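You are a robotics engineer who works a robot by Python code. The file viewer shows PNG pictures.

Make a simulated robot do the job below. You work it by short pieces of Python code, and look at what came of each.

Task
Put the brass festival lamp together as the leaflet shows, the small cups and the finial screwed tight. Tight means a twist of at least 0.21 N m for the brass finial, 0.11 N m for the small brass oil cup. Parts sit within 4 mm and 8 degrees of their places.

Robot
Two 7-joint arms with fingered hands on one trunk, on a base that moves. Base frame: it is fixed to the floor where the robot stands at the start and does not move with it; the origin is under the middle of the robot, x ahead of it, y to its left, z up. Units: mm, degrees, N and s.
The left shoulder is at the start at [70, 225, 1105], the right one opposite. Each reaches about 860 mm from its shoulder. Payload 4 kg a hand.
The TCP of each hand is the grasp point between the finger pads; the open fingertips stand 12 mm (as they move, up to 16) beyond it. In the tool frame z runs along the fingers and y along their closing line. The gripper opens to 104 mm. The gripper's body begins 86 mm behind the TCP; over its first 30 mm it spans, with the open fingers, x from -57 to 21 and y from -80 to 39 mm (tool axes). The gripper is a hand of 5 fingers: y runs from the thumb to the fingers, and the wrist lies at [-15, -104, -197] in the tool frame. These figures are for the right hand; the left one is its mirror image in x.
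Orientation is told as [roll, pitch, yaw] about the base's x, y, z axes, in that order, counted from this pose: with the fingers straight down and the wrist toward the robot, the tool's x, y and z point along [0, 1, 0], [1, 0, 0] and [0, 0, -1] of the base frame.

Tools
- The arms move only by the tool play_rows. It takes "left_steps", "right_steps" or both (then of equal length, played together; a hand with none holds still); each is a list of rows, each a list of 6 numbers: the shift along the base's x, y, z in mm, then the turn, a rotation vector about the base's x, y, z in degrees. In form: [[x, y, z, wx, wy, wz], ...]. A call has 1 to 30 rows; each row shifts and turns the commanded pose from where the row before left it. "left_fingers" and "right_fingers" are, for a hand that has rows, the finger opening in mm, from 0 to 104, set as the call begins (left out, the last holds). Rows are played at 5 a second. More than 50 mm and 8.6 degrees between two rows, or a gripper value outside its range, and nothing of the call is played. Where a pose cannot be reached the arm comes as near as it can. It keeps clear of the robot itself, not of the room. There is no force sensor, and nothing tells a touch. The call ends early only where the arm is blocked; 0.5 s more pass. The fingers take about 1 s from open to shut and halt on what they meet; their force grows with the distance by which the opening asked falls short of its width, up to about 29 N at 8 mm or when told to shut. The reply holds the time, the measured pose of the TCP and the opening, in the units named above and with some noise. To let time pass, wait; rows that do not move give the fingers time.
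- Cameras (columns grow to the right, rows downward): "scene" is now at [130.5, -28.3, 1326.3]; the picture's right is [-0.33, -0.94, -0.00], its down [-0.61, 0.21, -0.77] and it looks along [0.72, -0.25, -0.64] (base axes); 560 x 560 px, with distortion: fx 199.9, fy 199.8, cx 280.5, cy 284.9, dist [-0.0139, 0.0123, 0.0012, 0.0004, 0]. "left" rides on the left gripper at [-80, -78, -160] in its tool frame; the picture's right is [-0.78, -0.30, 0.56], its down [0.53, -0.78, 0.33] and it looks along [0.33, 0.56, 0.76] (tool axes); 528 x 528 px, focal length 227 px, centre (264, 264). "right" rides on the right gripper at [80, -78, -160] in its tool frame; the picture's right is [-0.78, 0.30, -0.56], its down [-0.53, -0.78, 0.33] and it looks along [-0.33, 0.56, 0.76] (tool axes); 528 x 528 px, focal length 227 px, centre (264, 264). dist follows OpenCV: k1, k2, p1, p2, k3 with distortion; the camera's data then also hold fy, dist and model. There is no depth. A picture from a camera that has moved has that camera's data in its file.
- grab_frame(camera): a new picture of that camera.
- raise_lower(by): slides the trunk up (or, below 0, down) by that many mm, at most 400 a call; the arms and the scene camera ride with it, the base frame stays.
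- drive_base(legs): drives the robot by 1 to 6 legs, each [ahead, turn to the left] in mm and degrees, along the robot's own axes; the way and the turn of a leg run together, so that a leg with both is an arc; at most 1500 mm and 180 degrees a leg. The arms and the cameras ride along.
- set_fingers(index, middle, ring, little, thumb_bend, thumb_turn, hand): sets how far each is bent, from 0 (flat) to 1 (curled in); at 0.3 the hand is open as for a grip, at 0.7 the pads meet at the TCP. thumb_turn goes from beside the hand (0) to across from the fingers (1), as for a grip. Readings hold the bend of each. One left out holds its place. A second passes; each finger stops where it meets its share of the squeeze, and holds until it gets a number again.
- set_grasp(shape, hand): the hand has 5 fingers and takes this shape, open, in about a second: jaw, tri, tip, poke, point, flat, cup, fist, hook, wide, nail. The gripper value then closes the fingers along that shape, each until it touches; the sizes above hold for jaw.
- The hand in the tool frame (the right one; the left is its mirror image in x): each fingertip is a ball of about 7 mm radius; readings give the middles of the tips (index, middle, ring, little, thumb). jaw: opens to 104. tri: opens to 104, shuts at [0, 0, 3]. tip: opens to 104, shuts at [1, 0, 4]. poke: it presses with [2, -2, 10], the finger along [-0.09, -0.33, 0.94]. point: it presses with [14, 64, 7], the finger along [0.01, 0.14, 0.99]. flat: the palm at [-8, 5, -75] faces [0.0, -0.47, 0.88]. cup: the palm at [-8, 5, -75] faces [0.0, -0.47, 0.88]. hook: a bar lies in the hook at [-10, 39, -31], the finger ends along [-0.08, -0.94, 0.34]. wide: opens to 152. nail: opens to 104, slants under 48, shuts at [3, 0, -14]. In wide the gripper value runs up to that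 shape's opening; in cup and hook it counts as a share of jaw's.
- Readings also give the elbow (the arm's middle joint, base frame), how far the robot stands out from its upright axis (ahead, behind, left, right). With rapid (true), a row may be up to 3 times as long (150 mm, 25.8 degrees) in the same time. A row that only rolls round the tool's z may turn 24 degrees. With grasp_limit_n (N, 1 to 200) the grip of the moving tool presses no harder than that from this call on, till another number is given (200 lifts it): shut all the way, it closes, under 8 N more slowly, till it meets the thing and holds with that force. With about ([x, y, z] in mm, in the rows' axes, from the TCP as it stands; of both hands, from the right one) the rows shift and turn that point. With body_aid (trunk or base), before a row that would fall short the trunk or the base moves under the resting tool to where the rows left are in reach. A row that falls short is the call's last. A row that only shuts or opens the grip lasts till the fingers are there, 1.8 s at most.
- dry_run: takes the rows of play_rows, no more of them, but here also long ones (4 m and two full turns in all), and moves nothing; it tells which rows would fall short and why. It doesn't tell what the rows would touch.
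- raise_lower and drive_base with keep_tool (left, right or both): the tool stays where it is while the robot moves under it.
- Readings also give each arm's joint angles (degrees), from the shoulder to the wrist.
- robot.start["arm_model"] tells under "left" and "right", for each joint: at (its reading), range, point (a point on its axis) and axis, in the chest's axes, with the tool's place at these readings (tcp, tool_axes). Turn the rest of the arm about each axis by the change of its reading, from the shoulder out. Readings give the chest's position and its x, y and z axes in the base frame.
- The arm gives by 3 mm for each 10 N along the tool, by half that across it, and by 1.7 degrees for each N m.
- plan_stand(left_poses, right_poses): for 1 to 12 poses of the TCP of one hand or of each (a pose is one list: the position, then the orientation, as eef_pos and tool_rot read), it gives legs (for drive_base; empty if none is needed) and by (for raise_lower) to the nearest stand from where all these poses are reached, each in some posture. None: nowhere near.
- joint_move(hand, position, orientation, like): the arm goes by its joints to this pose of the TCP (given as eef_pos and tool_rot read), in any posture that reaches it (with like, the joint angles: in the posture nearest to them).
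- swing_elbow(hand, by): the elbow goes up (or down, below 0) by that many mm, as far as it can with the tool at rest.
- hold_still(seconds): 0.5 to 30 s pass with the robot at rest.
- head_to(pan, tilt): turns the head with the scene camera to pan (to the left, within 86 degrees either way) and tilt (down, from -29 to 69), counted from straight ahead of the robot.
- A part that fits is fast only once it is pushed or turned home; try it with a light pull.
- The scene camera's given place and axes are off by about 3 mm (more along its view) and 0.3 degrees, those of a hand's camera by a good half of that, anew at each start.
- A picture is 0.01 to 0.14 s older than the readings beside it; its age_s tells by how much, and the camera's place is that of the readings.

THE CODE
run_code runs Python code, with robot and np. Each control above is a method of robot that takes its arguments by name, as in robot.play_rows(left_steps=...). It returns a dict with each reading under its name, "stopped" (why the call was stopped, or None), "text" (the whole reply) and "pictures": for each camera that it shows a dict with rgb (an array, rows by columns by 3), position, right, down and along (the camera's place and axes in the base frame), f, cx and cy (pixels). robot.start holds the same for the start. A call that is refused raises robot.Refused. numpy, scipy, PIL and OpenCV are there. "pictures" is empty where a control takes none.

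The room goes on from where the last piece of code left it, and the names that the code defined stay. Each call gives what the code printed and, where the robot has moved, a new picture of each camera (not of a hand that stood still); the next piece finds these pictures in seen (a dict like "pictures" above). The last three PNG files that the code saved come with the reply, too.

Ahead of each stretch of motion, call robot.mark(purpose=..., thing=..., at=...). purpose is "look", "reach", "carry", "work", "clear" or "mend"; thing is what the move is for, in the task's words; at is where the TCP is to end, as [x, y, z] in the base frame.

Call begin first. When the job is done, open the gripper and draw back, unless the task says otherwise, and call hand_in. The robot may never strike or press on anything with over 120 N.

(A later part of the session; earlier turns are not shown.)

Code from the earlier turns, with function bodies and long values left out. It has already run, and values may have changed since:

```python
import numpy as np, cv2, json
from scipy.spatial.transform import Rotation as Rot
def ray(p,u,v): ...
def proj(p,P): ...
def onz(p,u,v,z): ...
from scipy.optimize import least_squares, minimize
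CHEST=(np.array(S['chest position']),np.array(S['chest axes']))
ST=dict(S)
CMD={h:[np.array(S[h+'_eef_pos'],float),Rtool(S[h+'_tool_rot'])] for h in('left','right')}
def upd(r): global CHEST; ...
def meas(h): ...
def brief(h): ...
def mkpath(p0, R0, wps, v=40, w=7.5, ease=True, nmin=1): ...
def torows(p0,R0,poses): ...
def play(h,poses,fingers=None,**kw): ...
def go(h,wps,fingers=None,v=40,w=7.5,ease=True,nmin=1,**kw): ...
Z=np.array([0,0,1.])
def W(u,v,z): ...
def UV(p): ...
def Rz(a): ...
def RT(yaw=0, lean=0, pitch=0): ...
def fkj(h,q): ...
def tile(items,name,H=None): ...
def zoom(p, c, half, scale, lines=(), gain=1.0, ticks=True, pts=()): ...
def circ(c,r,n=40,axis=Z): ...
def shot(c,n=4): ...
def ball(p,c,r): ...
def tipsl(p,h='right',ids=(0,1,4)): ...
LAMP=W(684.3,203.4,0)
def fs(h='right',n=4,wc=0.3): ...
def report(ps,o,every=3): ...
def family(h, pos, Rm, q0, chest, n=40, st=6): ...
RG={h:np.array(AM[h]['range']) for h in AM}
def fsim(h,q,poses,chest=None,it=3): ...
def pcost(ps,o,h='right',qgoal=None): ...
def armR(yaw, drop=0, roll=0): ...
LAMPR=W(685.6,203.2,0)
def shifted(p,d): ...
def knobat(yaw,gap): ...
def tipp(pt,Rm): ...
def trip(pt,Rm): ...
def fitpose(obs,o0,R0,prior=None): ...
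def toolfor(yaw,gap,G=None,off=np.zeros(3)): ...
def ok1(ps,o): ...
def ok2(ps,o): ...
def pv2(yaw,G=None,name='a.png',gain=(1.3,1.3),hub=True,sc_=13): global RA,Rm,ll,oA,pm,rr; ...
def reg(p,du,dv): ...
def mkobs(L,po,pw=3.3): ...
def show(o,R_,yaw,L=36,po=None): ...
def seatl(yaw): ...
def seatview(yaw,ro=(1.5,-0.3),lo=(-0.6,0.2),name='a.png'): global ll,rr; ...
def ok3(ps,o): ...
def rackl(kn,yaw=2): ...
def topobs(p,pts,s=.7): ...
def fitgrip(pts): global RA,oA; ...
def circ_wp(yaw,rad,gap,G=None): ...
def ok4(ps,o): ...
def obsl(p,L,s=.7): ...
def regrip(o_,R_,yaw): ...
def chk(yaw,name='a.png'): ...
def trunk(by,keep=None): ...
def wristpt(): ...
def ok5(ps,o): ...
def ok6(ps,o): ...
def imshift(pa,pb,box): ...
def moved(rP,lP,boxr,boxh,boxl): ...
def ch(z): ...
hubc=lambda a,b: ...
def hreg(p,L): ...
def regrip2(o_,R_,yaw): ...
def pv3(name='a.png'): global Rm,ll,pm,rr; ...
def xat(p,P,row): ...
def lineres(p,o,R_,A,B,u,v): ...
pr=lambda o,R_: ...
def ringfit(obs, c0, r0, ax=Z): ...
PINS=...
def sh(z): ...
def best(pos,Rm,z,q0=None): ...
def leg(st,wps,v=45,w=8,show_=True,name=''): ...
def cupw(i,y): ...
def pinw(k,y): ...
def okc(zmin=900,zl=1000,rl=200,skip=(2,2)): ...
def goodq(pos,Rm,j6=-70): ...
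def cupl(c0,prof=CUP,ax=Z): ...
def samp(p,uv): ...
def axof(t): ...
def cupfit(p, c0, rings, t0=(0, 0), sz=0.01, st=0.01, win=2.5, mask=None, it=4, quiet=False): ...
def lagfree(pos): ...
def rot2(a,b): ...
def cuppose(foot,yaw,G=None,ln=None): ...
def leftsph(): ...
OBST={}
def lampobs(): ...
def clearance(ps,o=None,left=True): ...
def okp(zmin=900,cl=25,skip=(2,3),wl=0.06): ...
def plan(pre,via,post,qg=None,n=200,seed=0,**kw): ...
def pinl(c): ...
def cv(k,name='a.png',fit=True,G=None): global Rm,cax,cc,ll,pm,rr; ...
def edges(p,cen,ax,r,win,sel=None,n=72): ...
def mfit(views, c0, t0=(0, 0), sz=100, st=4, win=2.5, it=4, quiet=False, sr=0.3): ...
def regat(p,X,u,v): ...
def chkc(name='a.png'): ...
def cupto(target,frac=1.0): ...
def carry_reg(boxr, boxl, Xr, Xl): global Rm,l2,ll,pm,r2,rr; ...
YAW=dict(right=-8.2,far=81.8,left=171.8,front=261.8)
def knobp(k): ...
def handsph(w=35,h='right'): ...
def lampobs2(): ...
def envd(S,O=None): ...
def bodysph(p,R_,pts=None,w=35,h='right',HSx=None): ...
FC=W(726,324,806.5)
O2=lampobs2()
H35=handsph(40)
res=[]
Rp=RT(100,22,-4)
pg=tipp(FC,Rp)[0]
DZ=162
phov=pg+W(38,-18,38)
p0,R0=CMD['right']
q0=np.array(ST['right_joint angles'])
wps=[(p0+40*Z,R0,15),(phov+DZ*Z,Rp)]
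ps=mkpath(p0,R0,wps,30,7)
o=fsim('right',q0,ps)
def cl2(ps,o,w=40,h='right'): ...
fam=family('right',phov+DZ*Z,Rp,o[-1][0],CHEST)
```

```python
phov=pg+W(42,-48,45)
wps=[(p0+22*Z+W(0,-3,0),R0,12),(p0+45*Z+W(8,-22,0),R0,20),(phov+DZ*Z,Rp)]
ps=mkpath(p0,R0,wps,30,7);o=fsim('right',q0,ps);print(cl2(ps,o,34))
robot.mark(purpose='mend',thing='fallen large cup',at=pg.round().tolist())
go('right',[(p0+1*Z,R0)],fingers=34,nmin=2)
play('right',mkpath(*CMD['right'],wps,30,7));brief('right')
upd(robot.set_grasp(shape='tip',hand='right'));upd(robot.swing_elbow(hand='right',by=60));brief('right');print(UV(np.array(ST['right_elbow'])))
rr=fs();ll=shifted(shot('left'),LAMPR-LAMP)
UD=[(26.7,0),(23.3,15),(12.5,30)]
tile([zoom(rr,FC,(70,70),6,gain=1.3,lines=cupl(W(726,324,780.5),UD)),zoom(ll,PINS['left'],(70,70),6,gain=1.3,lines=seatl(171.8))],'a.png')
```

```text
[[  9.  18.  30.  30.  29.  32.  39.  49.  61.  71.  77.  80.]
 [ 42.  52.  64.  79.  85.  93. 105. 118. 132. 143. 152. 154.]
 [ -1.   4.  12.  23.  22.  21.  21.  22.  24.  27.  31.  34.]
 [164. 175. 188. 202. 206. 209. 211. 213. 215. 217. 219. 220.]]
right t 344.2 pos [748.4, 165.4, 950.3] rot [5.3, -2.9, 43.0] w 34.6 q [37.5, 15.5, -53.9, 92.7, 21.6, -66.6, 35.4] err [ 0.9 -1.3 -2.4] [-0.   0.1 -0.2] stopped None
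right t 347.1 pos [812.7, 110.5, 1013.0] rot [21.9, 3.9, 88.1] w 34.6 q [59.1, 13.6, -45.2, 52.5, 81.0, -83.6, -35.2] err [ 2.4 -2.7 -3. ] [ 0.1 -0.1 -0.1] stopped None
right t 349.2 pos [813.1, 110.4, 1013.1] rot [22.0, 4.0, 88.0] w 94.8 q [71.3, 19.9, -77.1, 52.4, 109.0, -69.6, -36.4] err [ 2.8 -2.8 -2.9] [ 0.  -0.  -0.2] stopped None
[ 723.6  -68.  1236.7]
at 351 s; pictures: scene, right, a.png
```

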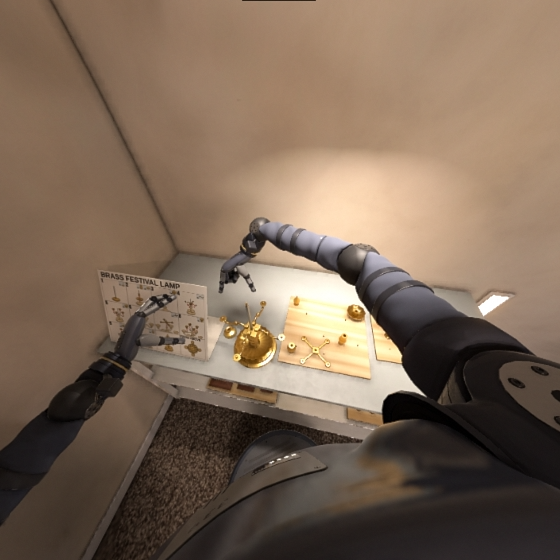

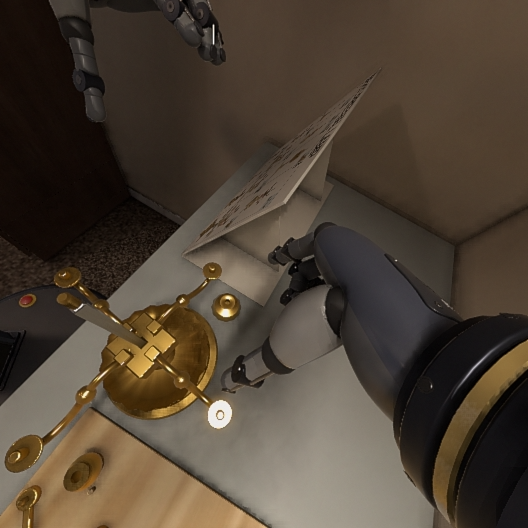

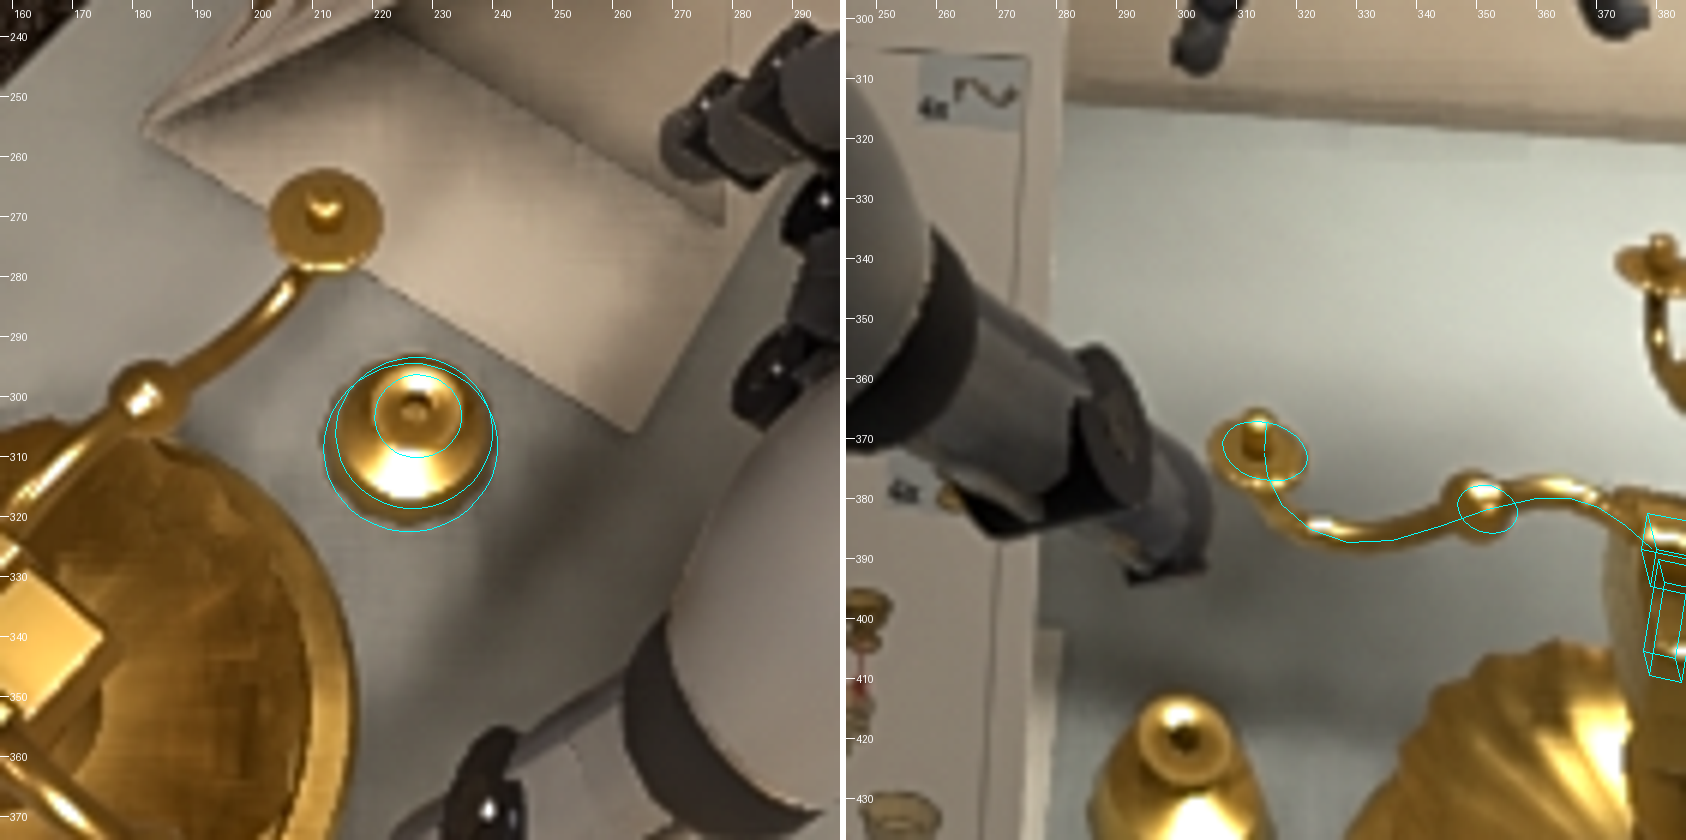

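```python
FC=onz(rr,227.2,301.8,810.5)-4*Z;print(UV(FC));pg=tipp(FC,Rp)[0]
ph2=pg+W(42,-32,45);q=np.array(ST['right_joint angles'])
ps=mkpath(*CMD['right'],[(ph2+DZ*Z,Rp)],10);o=fsim('right',q,ps);q,pts,_=o[-1]
zs=np.linspace(0,DZ,9);print(cl2([(ph2+(DZ-z)*Z,Rp) for z in zs],[(q,pts-[0,0,z],0) for z in zs],42))
p2=mkpath(ph2,Rp,[(pg+W(10,-2,20),Rp),(pg,Rp)],10);o2=fsim('right',q,p2,ch(CHEST[0][2]-DZ));print(cl2(p2,o2,42),o2[-1][0])
```

```text
[723.7 325.8 806.5]
[[ 78.  63.  50.  41.  39.  41.  44.  37.  28.]
 [166. 153. 141. 130. 122. 116. 111.  92.  74.]
 [ 16.  17.  23.  29.  36.  45.  55.  64.  74.]
 [220. 199. 179. 159. 139. 118.  98.  78.  58.]]
[[27. 25. 25. 25. 25. 26. 24. 19. 17.]
 [71. 64. 58. 52. 47. 42. 34. 27. 23.]
 [72. 68. 65. 62. 59. 56. 56. 57. 57.]
 [55. 51. 46. 42. 37. 33. 25. 17. 13.]] [ 68.1  11.2 -79.   47.5 106.8 -63.8 -35.1]
at 351 s; pictures: none, as the robot has not moved
```

```python
go('right',[(ph2+DZ*Z,Rp)],fingers=42,nmin=3)
trunk(-DZ,'left')
rr=fs();pm,Rm=rr['tool'];ll=shifted(shot('left'),LAMPR-LAMP)
c0,_=mfit([(rr,[(26.7,0,.5,None),(12.5,30,1,None),(23.3,15,1,(0,1))])],FC-26*Z,sz=.01,st=.01)
tile([zoom(rr,FC,(70,70),6,gain=1.3,lines=cupl(c0,UD)+tipsl(rr,ids=(0,4))),ll['rgb']],'a.png');print(ST['right_fingertips'])
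```

```text
right t 353.7 pos [814.1, 129.0, 1014.2] rot [22.0, 4.0, 88.0] w 45.8 q [71.6, 16.5, -76.5, 48.5, 108.5, -70.0, -36.9] err [ 2.4 -2.1 -1.8] [-0.  -0.  -0.2] stopped None
trunk 1332.8 -> 1170.6 None
right t 356.6 pos [812.3, 129.1, 852.5] rot [22.0, 4.0, 88.0] w 40.8 q [72.1, 16.6, -77.6, 48.5, 109.6, -69.6, -37.1] err [ 0.6 -2.  -1.5] [-0.  -0.  -0.2] stopped None
fit [724.  325.9 780.5] tilt [-0.  0.] dr [ 0.2  0.7 -0.8] n [63, 56, 9] res 0.19
[[0.2, 28.2, 3.0], [-9.2, -3.9, -46.3], [-24.7, -7.4, -55.4], [-35.4, -8.3, -60.7], [0.0, -29.6, 2.7]]
at 357 s; pictures: scene, right, a.png
```

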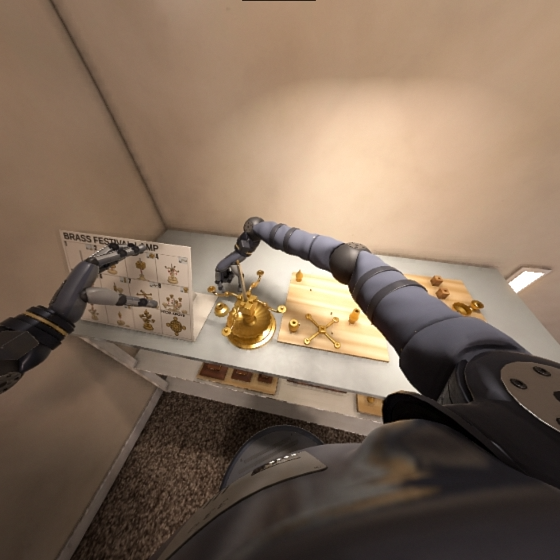

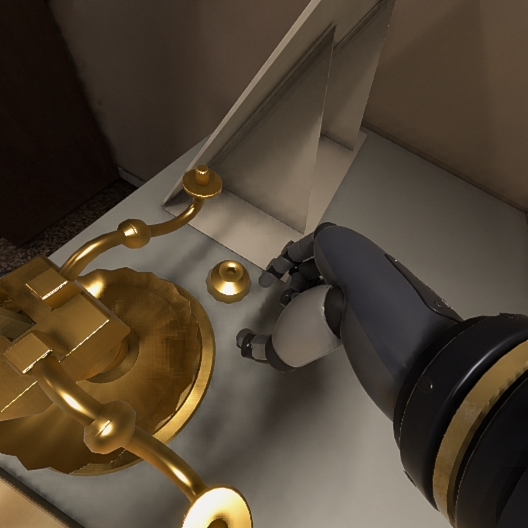

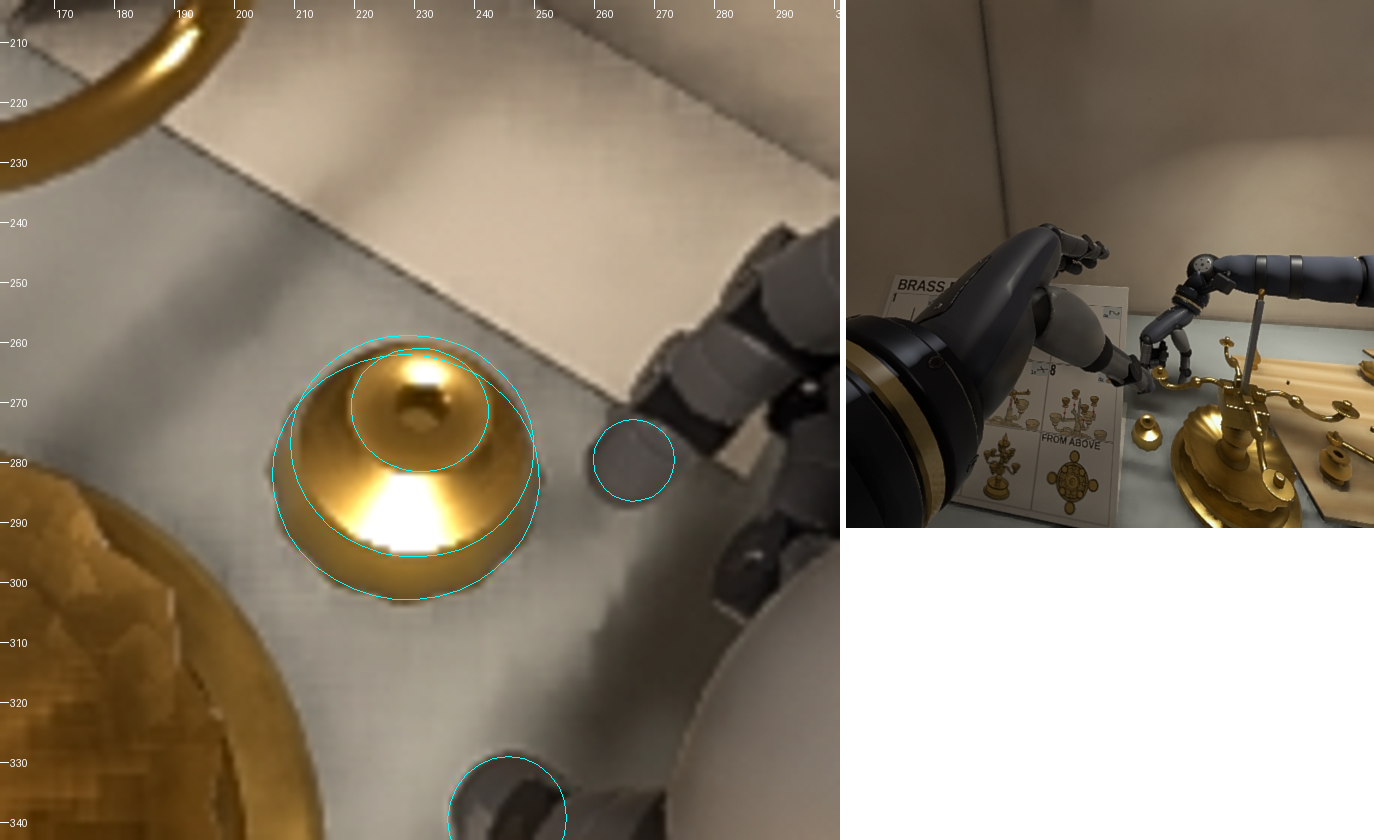

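```python
FC=c0+25.3*Z;pg=lagfree(FC-Rp@np.array([0,0,3.1]))
go('right',[(pg+W(10,-2,20),Rp,12),(pg,Rp,7)])
rr=fs();pm,Rm=rr['tool'];ll=shifted(shot('left'),LAMPR-LAMP)
c0,_=mfit([(rr,[(26.7,0,.5,None),(12.3,30,1,None),(23.3,15,1,(0,1))])],c0,sz=.01,st=.01);print(Rm.T@(c0+25.3*Z-pm))
tile([zoom(rr,FC,(55,55),7,gain=1.3,lines=cupl(c0,UD)+tipsl(rr,ids=(0,4))),zoom(ll,FC,(40,40),9,gain=1.5)],'a.png')
```

```text
right t 358.7 pos [776.7, 170.4, 807.9] rot [22.0, 4.0, 88.0] w 40.8 q [67.7, 11.2, -78.3, 47.4, 106.0, -64.0, -35.2] err [ 1.2 -2.5 -1.7] [-0.  -0.  -0.2] stopped None
fit [724.4 326.2 780.5] tilt [0. 0.] dr [ 0.1  0.6 -0.1] n [47, 9, 13] res 0.22
[-0.   0.4  2.9]
at 359 s; pictures: scene, right, a.png
```

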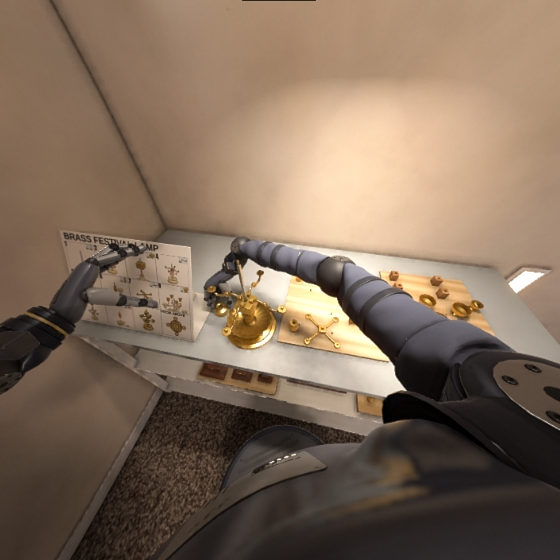

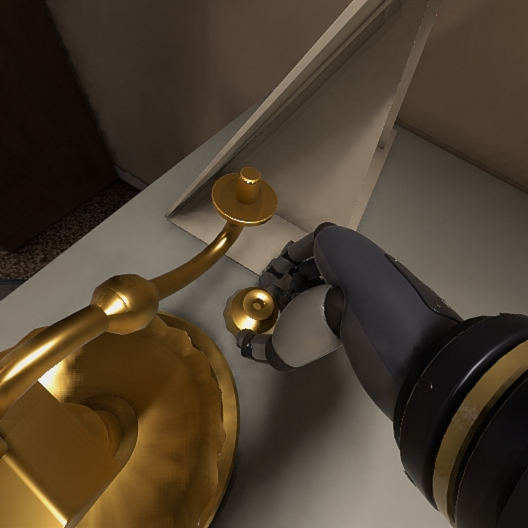

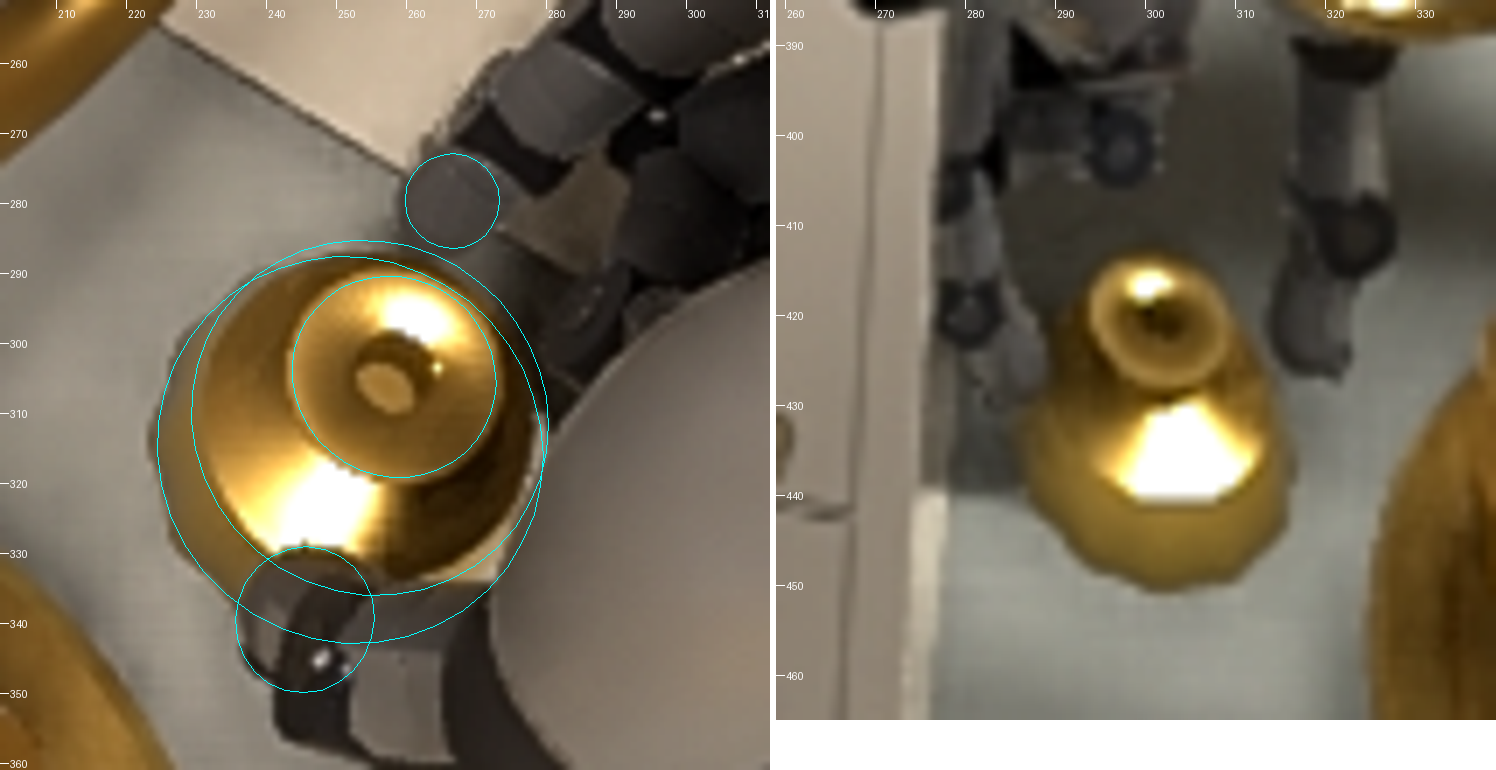

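```python
play('right',[tuple(CMD['right'])]*5,fingers=0,grasp_limit_n=8);brief('right')
rr=fs();pm,Rm=rr['tool'];ll=shifted(shot('left'),LAMPR-LAMP);print(ST['right_fingertips'])
tile([zoom(rr,FC,(55,55),7,gain=1.3,lines=cupl(c0,UD)+tipsl(rr,ids=(0,4))),zoom(ll,FC,(40,40),9,gain=1.5)],'a.png')
```

```text
right t 361.0 pos [777.8, 170.7, 808.3] rot [21.8, 3.8, 88.2] w 23.1 q [67.8, 11.3, -78.2, 47.5, 106.1, -64.0, -35.2] err [ 2.3 -2.2 -1.3] [ 0.2 -0.2  0. ] stopped None
[[0.9, 18.0, 4.0], [-7.5, -3.7, -57.7], [-24.6, -6.0, -63.5], [-36.2, -6.2, -70.7], [0.7, -20.3, 2.5]]
at 361 s; pictures: scene, right, a.png
```

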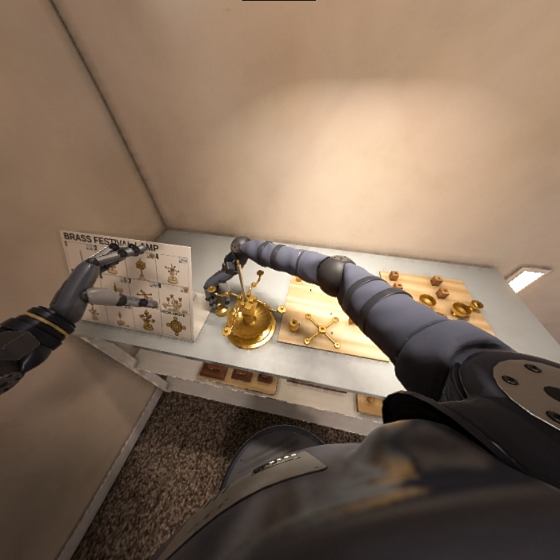

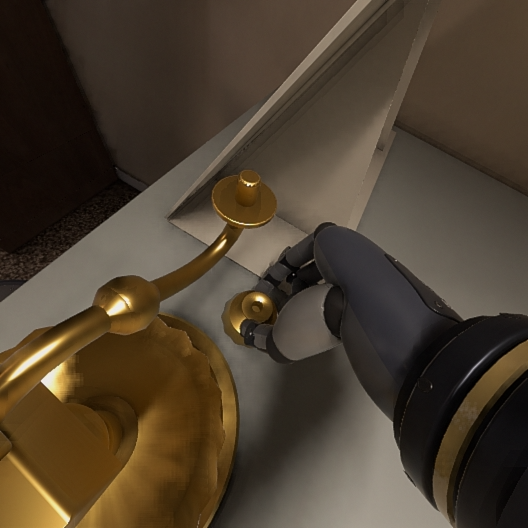

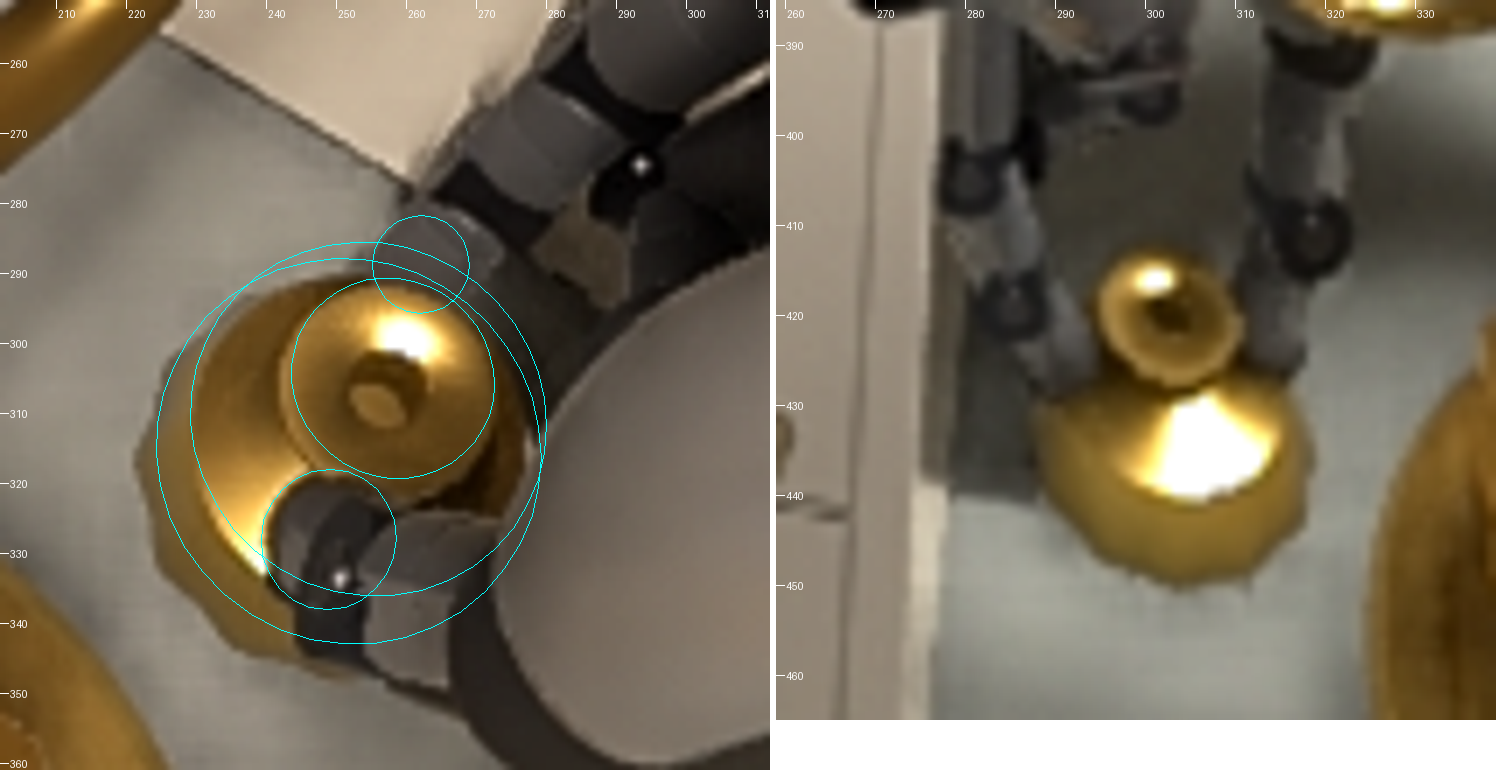

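```python
pg=CMD['right'][0].copy()
go('right',[(pg+W(4,0,12),Rp,6),(pg+W(44,-34,48),Rp,12)])
rr=fs();pm,Rm=rr['tool'];ll=shifted(shot('left'),LAMPR-LAMP);print(ST['right_fingertips'])
c1,ax=mfit([(rr,[(26.7,0,.5,None),(12.4,30,1,None),(23.5,15,1,(0,1))])],c0+pm-pg+W(0,-2,0),sz=1,st=6,win=4)
print(Rm.T@(c1+25.3*ax-pm),Rm.T@ax)
tile([zoom(rr,pm,(55,55),7,gain=1.3,lines=cupl(c1,UD,ax)+tipsl(rr,ids=(0,4))),zoom(ll,pm,(40,40),9,gain=1.5)],'a.png')
```

```text
right t 363.9 pos [813.1, 127.9, 854.3] rot [21.9, 4.0, 88.1] w 23.0 q [72.1, 16.7, -77.2, 48.8, 109.2, -69.8, -36.7] err [ 1.4 -2.7 -3.3] [-0.  -0.1 -0.1] stopped None
[[0.7, 16.0, 2.3], [-8.4, -3.1, -54.9], [-24.2, -5.8, -63.4], [-35.8, -7.3, -68.2], [0.4, -19.3, 3.0]]
fit [767.4 288.6 826.4] tilt [1.9 6.7] dr [ 0.2  0.9 -0.7] n [53, 46, 17] res 0.21
[-0.8 -0.1  3.7] [ 0.3  0.  -0.9]
at 364 s; pictures: scene, right, a.png
```

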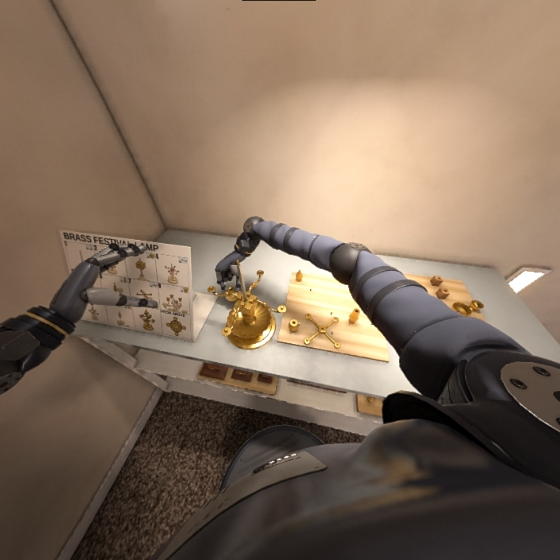

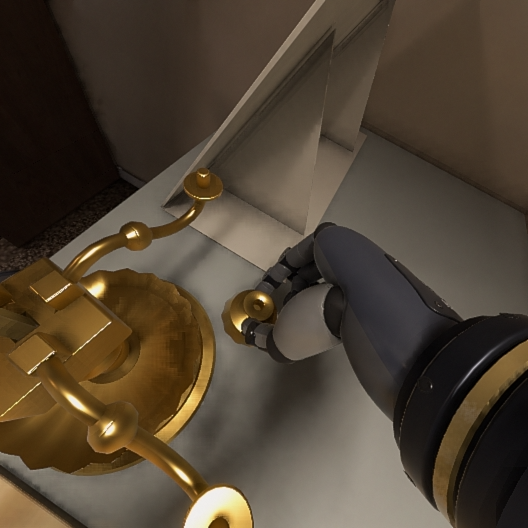

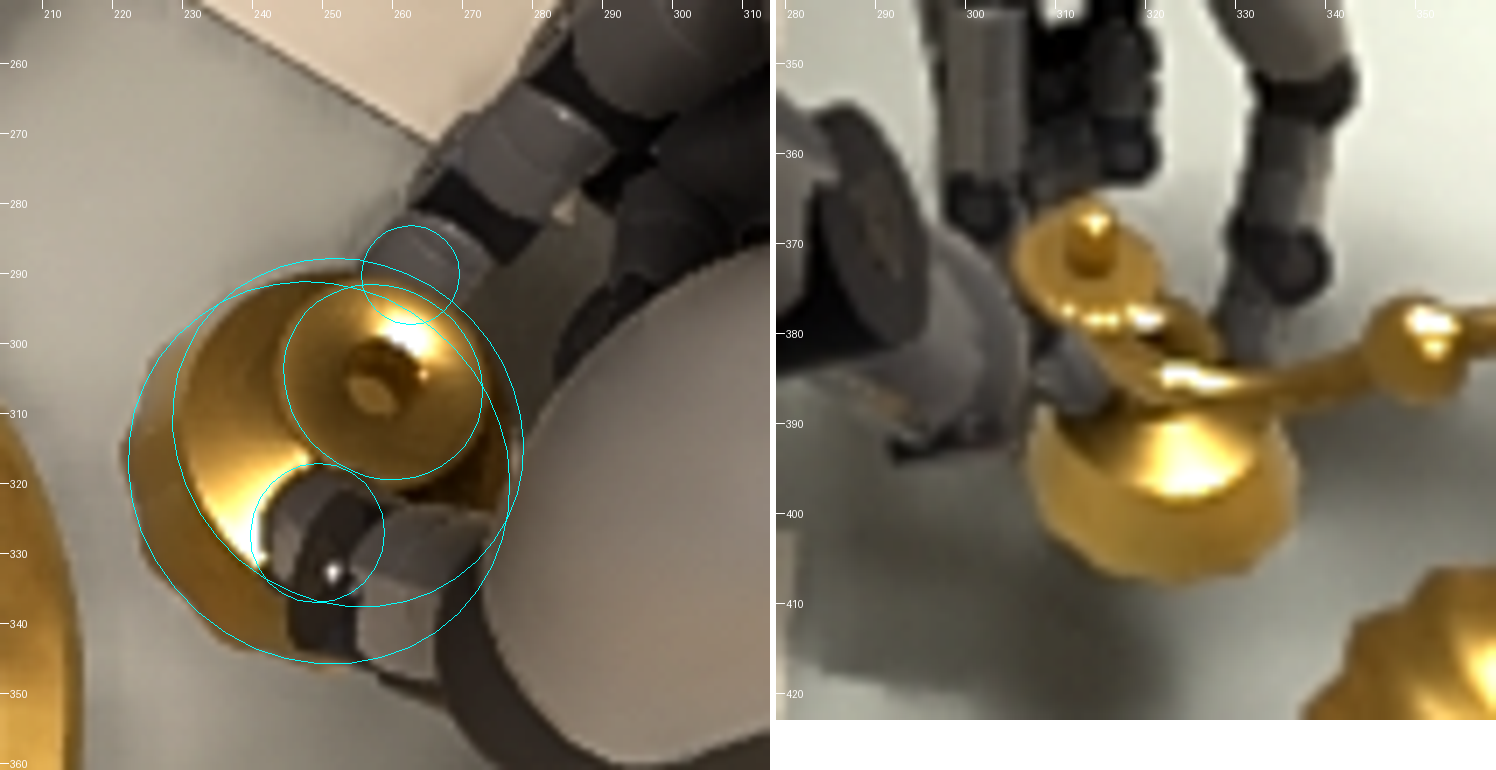

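```python
GF=(Rm.T@(c1+30*ax-pm),-Rm.T@ax);print(GF)
trunk(162)
print(UV(meas('left')[0]),ST['left_joint angles'],RG['left'].T)
A_=CHEST[1][0];L_=CHEST[1][1];C0=CHEST[0]*[1,1,0]
def hand_over(x):
    # ahead,left,z, azimuth and elevation of the cup's axis, roll right, roll left
    P=C0+x[0]*A_+x[1]*L_+x[2]*Z;az,el=np.radians(x[3:5]);d=np.cos(el)*(np.cos(az)*L_+np.sin(az)*A_)+np.sin(el)*Z
    Rr=RT(32.6,100);Rr=rot2(Rr@GF[1],d)@Rr;Rr=Rot.from_rotvec(d*np.radians(x[5])).as_matrix()@Rr
    Rl=RT(32.6,-90);Rl=rot2(Rl@np.array([-0.07,0,-1]),d)@Rl;Rl=Rot.from_rotvec(d*np.radians(x[6])).as_matrix()@Rl
    return P,d,(P-Rr@GF[0],Rr),(P+24.5*d-Rl@np.array([0,0,3.2]),Rl)
def hcost(x,verbose=False):
    P,d,(pr,Rr),(pl,Rl)=hand_over(x);c=0;out=[]
    p0,R0=CMD['right'];wr=[(p0+70*Z+W(0,-15,0),R0),(pr,Rr)];wl=[(pl+60*d,Rl),(pl,Rl)]
    for h,w_ in(('right',wr),('left',wl)):
        ps=mkpath(*CMD[h],w_,40,8);o=fsim(h,ST[h+'_joint angles'],ps);c+=pcost(ps,o,h);out.append((ps,o))
        if h=='right':c+=np.clip(25-cl2(ps[2::2],o[2::2],25)[:3],0,None).sum()*2
    ps,o=out[1];pf=PINS['front']+60*Z;Rf=RT(0,-4)
    ps2=mkpath(pl,Rl,[(pl+50*d,Rl),(pf+60*Z,Rf),(pf,Rf)],40,8);o2=fsim('left',o[-1][0],ps2);c+=pcost(ps2,o2,'left');out.append((ps2,o2))
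    return (c,out) if verbose else c
rs=np.random.default_rng(0);x=np.array([380,0,1220,0,0,0,0.]);best=hcost(x);sg=np.array([30,30,25,12,12,15,15.])
for i in range(220):
    y=x+rs.normal(0,1,7)*sg*(1-i/300)*(rs.random(7)<.5);y[2]=np.clip(y[2],1150,1300);c=hcost(y)
    if c<best:best,x=c,y
print(best,x.round());c,out=hcost(x,True)
for ps,o in out:report(ps,o,3);print()
```

```text
(array([ 0.8,  0.1, -0.8]), array([-0.3, -0. ,  0.9]))
trunk 1170.6 -> 1332.0 None
right t 366.4 pos [813.1, 128.2, 1017.5] rot [21.9, 4.0, 88.1] w 23.0 q [72.5, 16.9, -78.2, 49.0, 110.0, -69.5, -36.7] err [ 1.4 -2.4 -2.1] [-0.  -0.1 -0.1] stopped None
[ 591.   366.4 1245.4] [18.2, 54.1, -17.7, 133.2, 47.4, -29.5, 54.1] [[ -66.  -23. -147.    2. -164. -115. -172.]
 [ 170.  147.  147.  144.  164.  115.  172.]]
80.80962234892009 [ 475.   43. 1270.   16.    6.   10.   14.]
[ 768.  290. 1039.] yaw 100 [ 74.  18. -78.  52. 110. -71. -34.] elb [ 724.  -58. 1249.] fore-rod 222 cam-rod 168 e 0.0
[ 752.  280. 1108.] yaw 92 [ 75.  27. -73.  65. 116. -68. -22.] elb [ 737. -106. 1257.] fore-rod 261 cam-rod 224 e 0.0
[ 723.  283. 1142.] yaw 77 [ 66.  35. -67.  79. 123. -53.  -9.] elb [ 732. -161. 1227.] fore-rod 246 cam-rod 233 e 0.0
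[ 695.  285. 1175.] yaw 59 [ 56.  42. -63.  95. 128. -33.   2.] elb [ 715. -210. 1198.] fore-rod 212 cam-rod 233 e 0.0
[ 666.  288. 1208.] yaw 42 [ 49.  46. -64. 110. 130.  -5.  13.] elb [ 700. -238. 1181.] fore-rod 180 cam-rod 231 e 0.0
[ 638.  290. 1242.] yaw 26 [ 48.  43. -72. 123. 136.  27.  16.] elb [ 695. -229. 1168.] fore-rod 178 cam-rod 237 e 0.0
[ 614.  293. 1270.] yaw 16 [ 42.  32. -72. 129. 138.  52.  13.] elb [ 672. -182. 1122.] fore-rod 212 cam-rod 255 e 0.0
[ 614.  293. 1270.] yaw 16 [ 42.  32. -72. 129. 138.  52.  13.] elb [ 672. -182. 1122.] fore-rod 212 cam-rod 255 e 0.0

[ 590.  367. 1248.] yaw 30 [ 20.  55. -18. 133.  52. -30.  55.] elb [ 101.  496. 1157.] fore-rod 434 cam-rod 406 e 0.0
[ 589.  370. 1260.] yaw 30 [ 29.  60. -23. 125.  82. -32.  54.] elb [ 108.  517. 1190.] fore-rod 454 cam-rod 410 e 0.0
[ 589.  373. 1271.] yaw 24 [ 33.  57. -23. 116. 105. -42.  53.] elb [ 128.  518. 1185.] fore-rod 467 cam-rod 410 e 0.0
[ 601.  337. 1275.] yaw 19 [ 37.  52. -29. 115. 108. -43.  63.] elb [ 154.  516. 1174.] fore-rod 436 cam-rod 372 e 0.0
[ 606.  318. 1273.] yaw 19 [ 38.  51. -31. 117. 104. -41.  67.] elb [ 162.  515. 1173.] fore-rod 419 cam-rod 355 e 0.0

[ 600.  337. 1275.] yaw 19 [ 37.  52. -29. 115. 108. -43.  63.] elb [ 154.  516. 1175.] fore-rod 436 cam-rod 372 e 0.0
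[ 589.  336. 1235.] yaw 17 [ 40.  54. -32. 115. 103. -51.  54.] elb [ 156.  522. 1187.] fore-rod 438 cam-rod 387 e 0.0
[ 586.  297. 1178.] yaw 13 [ 47.  51. -43. 121.  84. -58.  53.] elb [ 183.  526. 1193.] fore-rod 393 cam-rod 357 e 0.0
[ 582.  258. 1120.] yaw 7 [ 52.  43. -55. 127.  61. -69.  56.] elb [ 232.  518. 1187.] fore-rod 337 cam-rod 311 e 0.0
[ 579.  219. 1063.] yaw 0 [ 56.  31. -71. 130.  38. -83.  56.] elb [ 298.  488. 1173.] fore-rod 282 cam-rod 255 e 0.0
[ 579.  219. 1004.] yaw 0 [ 50.  32. -76. 126.  30. -76.  55.] elb [ 276.  481. 1148.] fore-rod 247 cam-rod 227 e 0.0
at 366 s; pictures: scene, right, left
```

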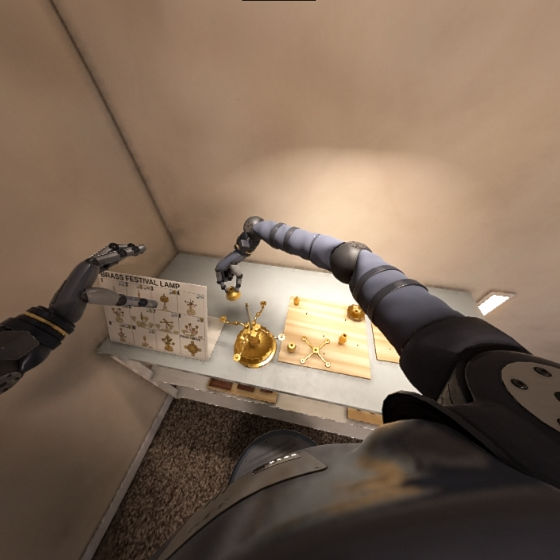

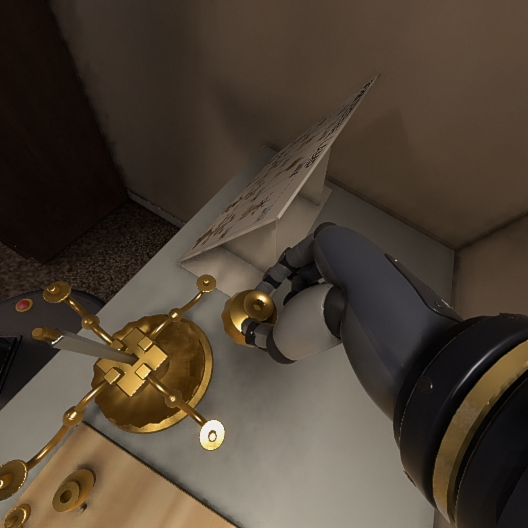

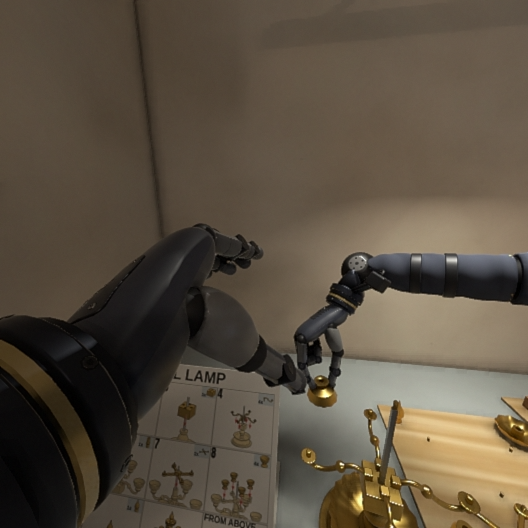

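```python
xH=x.copy();P,d,(pr,Rr),(pl,Rl)=hand_over(xH);p0,R0=CMD['right']
wr=[(p0+70*Z+W(0,-15,0),R0),(pr,Rr)];wl=[(pl+75*d,Rl)]
psr=mkpath(p0,R0,wr,35,7);psl=mkpath(*CMD['left'],wl,20,5);n=len(psr);psl+=[psl[-1]]*(n-len(psl));print(n)
r=robot.dry_run(left_steps=torows(*CMD['left'],psl),right_steps=torows(p0,R0,psr));print(r['text'])
```

```text
22
every row is in reach
left fingertips at the last pose, as now bent (base frame): [[710.0, 265.0, 1271.0], [707.0, 264.0, 1254.0], [703.0, 268.0, 1237.0], [695.0, 287.0, 1224.0], [596.0, 253.0, 1294.0]]
right fingertips at the last pose, as now bent (base frame): [[677.0, 163.0, 1268.0], [658.0, 113.0, 1239.0], [651.0, 112.0, 1221.0], [648.0, 112.0, 1210.0], [644.0, 161.0, 1273.0]]
at 366 s; pictures: scene
```

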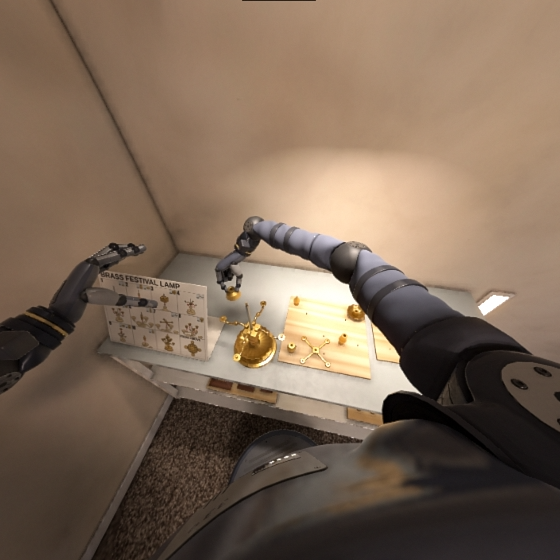

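```python
robot.mark(purpose='mend',thing='turn the fallen cup upright by a handover',at=pr.round().tolist())
upd(robot.set_grasp(shape='tri',hand='left'))
r=upd(robot.play_rows(left_steps=torows(*CMD['left'],psl),right_steps=torows(p0,R0,psr),left_fingers=74))
CMD['left']=list(psl[-1]);CMD['right']=list(psr[-1]);print(r['stopped']);brief('left');brief('right')
rr=fs();lf=fs('left');pm,Rm=rr['tool']
def cupl2(f,a,prof=((26.7,30),(23.3,15),(12.5,0))): return [circ(f+h*a,r,40,a) for r,h in prof]
f_,a_=pm+Rm@GF[0],Rm@GF[1]
tile([zoom(rr,f_+15*a_,(55,55),7,gain=1.3,lines=cupl2(f_,a_)),zoom(lf,f_+15*a_,(55,55),7,gain=1.3,lines=cupl2(f_,a_,((26.7,30),(21.9,15.3),(9.1,11.4))))],'a.png')
```

```text
None
left t 372.2 pos [651.8, 262.2, 1281.1] rot [-87.9, 14.6, 6.8] w 75.9 q [33.9, 53.9, -21.3, 108.7, 116.7, -50.9, 54.6] err [0.1 0.6 0.9] [ 0.1 -0.2  0.1] stopped None
right t 372.2 pos [662.5, 160.1, 1268.0] rot [114.4, 9.8, 4.0] w 23.3 q [39.1, 32.0, -68.4, 129.4, 138.5, 49.6, 10.9] err [ 1.7 -0.7 -1.7] [-0.1  0.2  0.1] stopped None
at 372 s; pictures: scene, right, left, a.png
```

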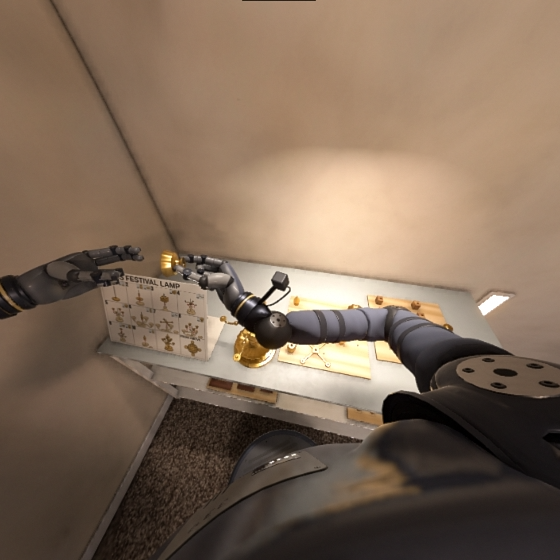

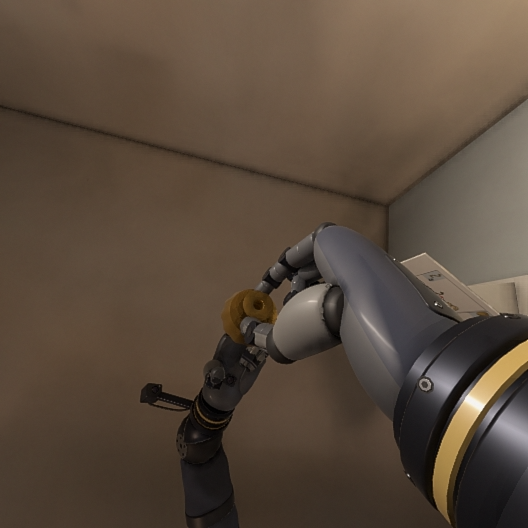

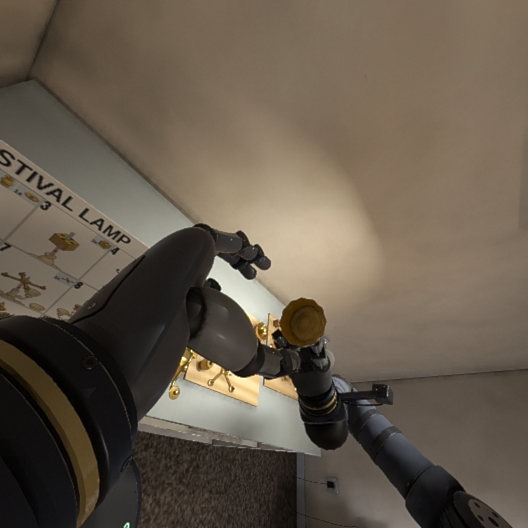

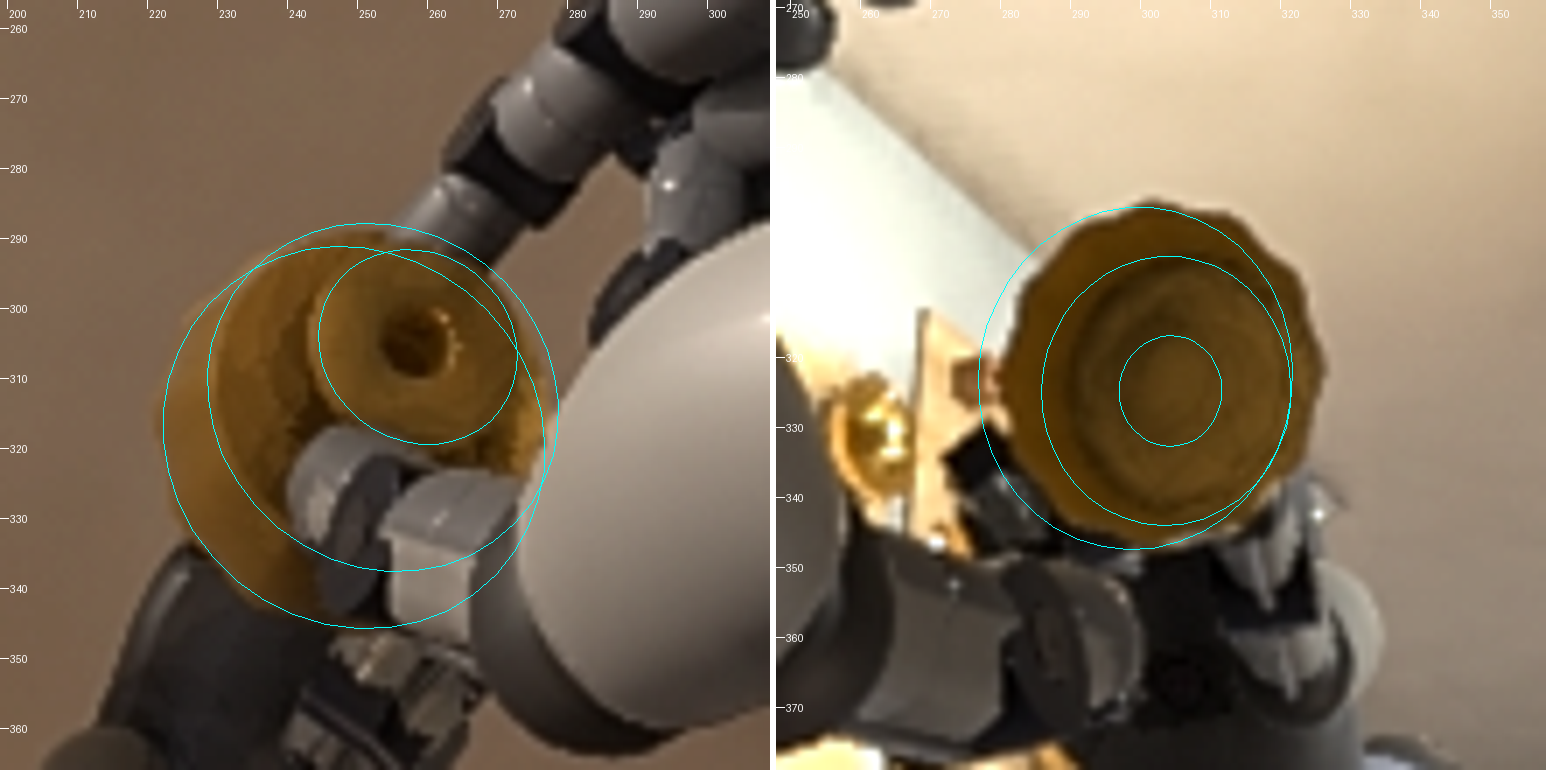

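```python
def gfit(views,c0,a0,sp=(100,100,100),st=4,win=3,it=4,sr=0.3):
    a0=a0/np.linalg.norm(a0);e1=np.cross(a0,A_ if abs(a0@A_)<.9 else L_);e1/=np.linalg.norm(e1);e2=np.cross(a0,e1);B=np.c_[e1,e2,a0]
    def pose(y):
        a=a0+np.radians(y[3])*e1+np.radians(y[4])*e2;return c0+B@y[:3],a/np.linalg.norm(a)
    def ring(c,a,r,n=72):
        f1=e1-a*(e1@a);f1/=np.linalg.norm(f1);f2=np.cross(a,f1);t=np.arange(n)[:,None]*2*np.pi/n;return c+r*(np.cos(t)*f1+np.sin(t)*f2)
    L=[(p,)+tuple(rg) for p,R_ in views for rg in R_];x=np.zeros(5)
    for k in range(it):
        c,a=pose(x);EE=[]
        for p,r,h,w,sel in L:
            P3=ring(c+h*a,a,r);P=proj(p,P3);Tn=np.roll(P,-1,0)-np.roll(P,1,0);N=np.c_[Tn[:,1],-Tn[:,0]];N/=np.linalg.norm(N,axis=1)[:,None]
            s=np.arange(-win,win+.01,.125);col=np.sqrt(samp(p,P[:,None]+s[None,:,None]*N[:,None]));g=np.linalg.norm(col[:,4:]-col[:,:-4],axis=2);kk=g.argmax(1);gm=g.max(1)
            dd=p['position']-c;dd=dd-a*(dd@a);dd/=np.linalg.norm(dd);cs=(P3-c-h*a)@dd/r
            ok=(kk>0)&(kk<g.shape[1]-1)&(gm>0.2)
            if sel is not None:ok&=(cs>=sel[0])&(cs<=sel[1])
            wv=np.clip(g-0.6*gm[:,None],0,None)*(np.abs(np.arange(g.shape[1])[None]-kk[:,None])<9);off=(wv*s[2:-2]).sum(1)/np.maximum(wv.sum(1),1e-9)
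            I=np.nonzero(ok)[0];EE.append((I,(P+N*off[:,None])[I],N[I],np.minimum(gm[I],1.2)*w))
        def f(y):
            c,a=pose(y);return np.concatenate([((proj(p,ring(c+h*a,a,r+y[5+j]))[I]-Q)*N).sum(1)*Wt for j,((p,r,h,w,sel),(I,Q,N,Wt)) in enumerate(zip(L,EE))]+[y[:3]/np.array(sp)*.5,y[3:5]/st*.5,y[5:]/sr])
        o=least_squares(f,np.r_[x,np.zeros(len(L))],loss='cauchy',f_scale=0.4);x=o.x[:5];win=max(1.3,win*0.75)
    print('gfit',x.round(1),'n',[len(e[0]) for e in EE],'res',np.median(np.abs(o.fun)).round(2));return pose(x)
IN=((26.7,30),(21.9,15.3),(9.1,11.4))
f0=f_+(ray(lf,304,322.8)[1]-ray(lf,299.3,323)[1])*np.linalg.norm(f_+30*a_-lf['position'])
f1,a1=gfit([(lf,[(26.7,30,1,None),(21.9,15.3,1,(-1,.5))])],f0,a_,sp=(100,100,1.5),st=4)
sc=shot('scene')
tile([zoom(lf,f1+15*a1,(45,45),8,gain=1.5,lines=cupl2(f1,a1,IN)),zoom(sc,f1+30*a1,(50,35),9,gain=1.2,lines=cupl2(f1,a1)+[ball(sc,meas('left')[0]+meas('left')[1]@np.array(ST['left_fingertips'][i]),7) for i in(0,1,4)])],'a.png');print(ST['left_fingertips'])
```

```text
gfit [-0.8  0.1  1.9  2.7  0.9] n [68, 41] res 0.31
[[-8.9, 44.0, 4.0], [9.4, 43.9, 3.7], [25.1, -7.0, -54.8], [37.0, -7.8, -62.1], [0.0, -45.2, 2.8]]
at 372 s; pictures: a.png
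```

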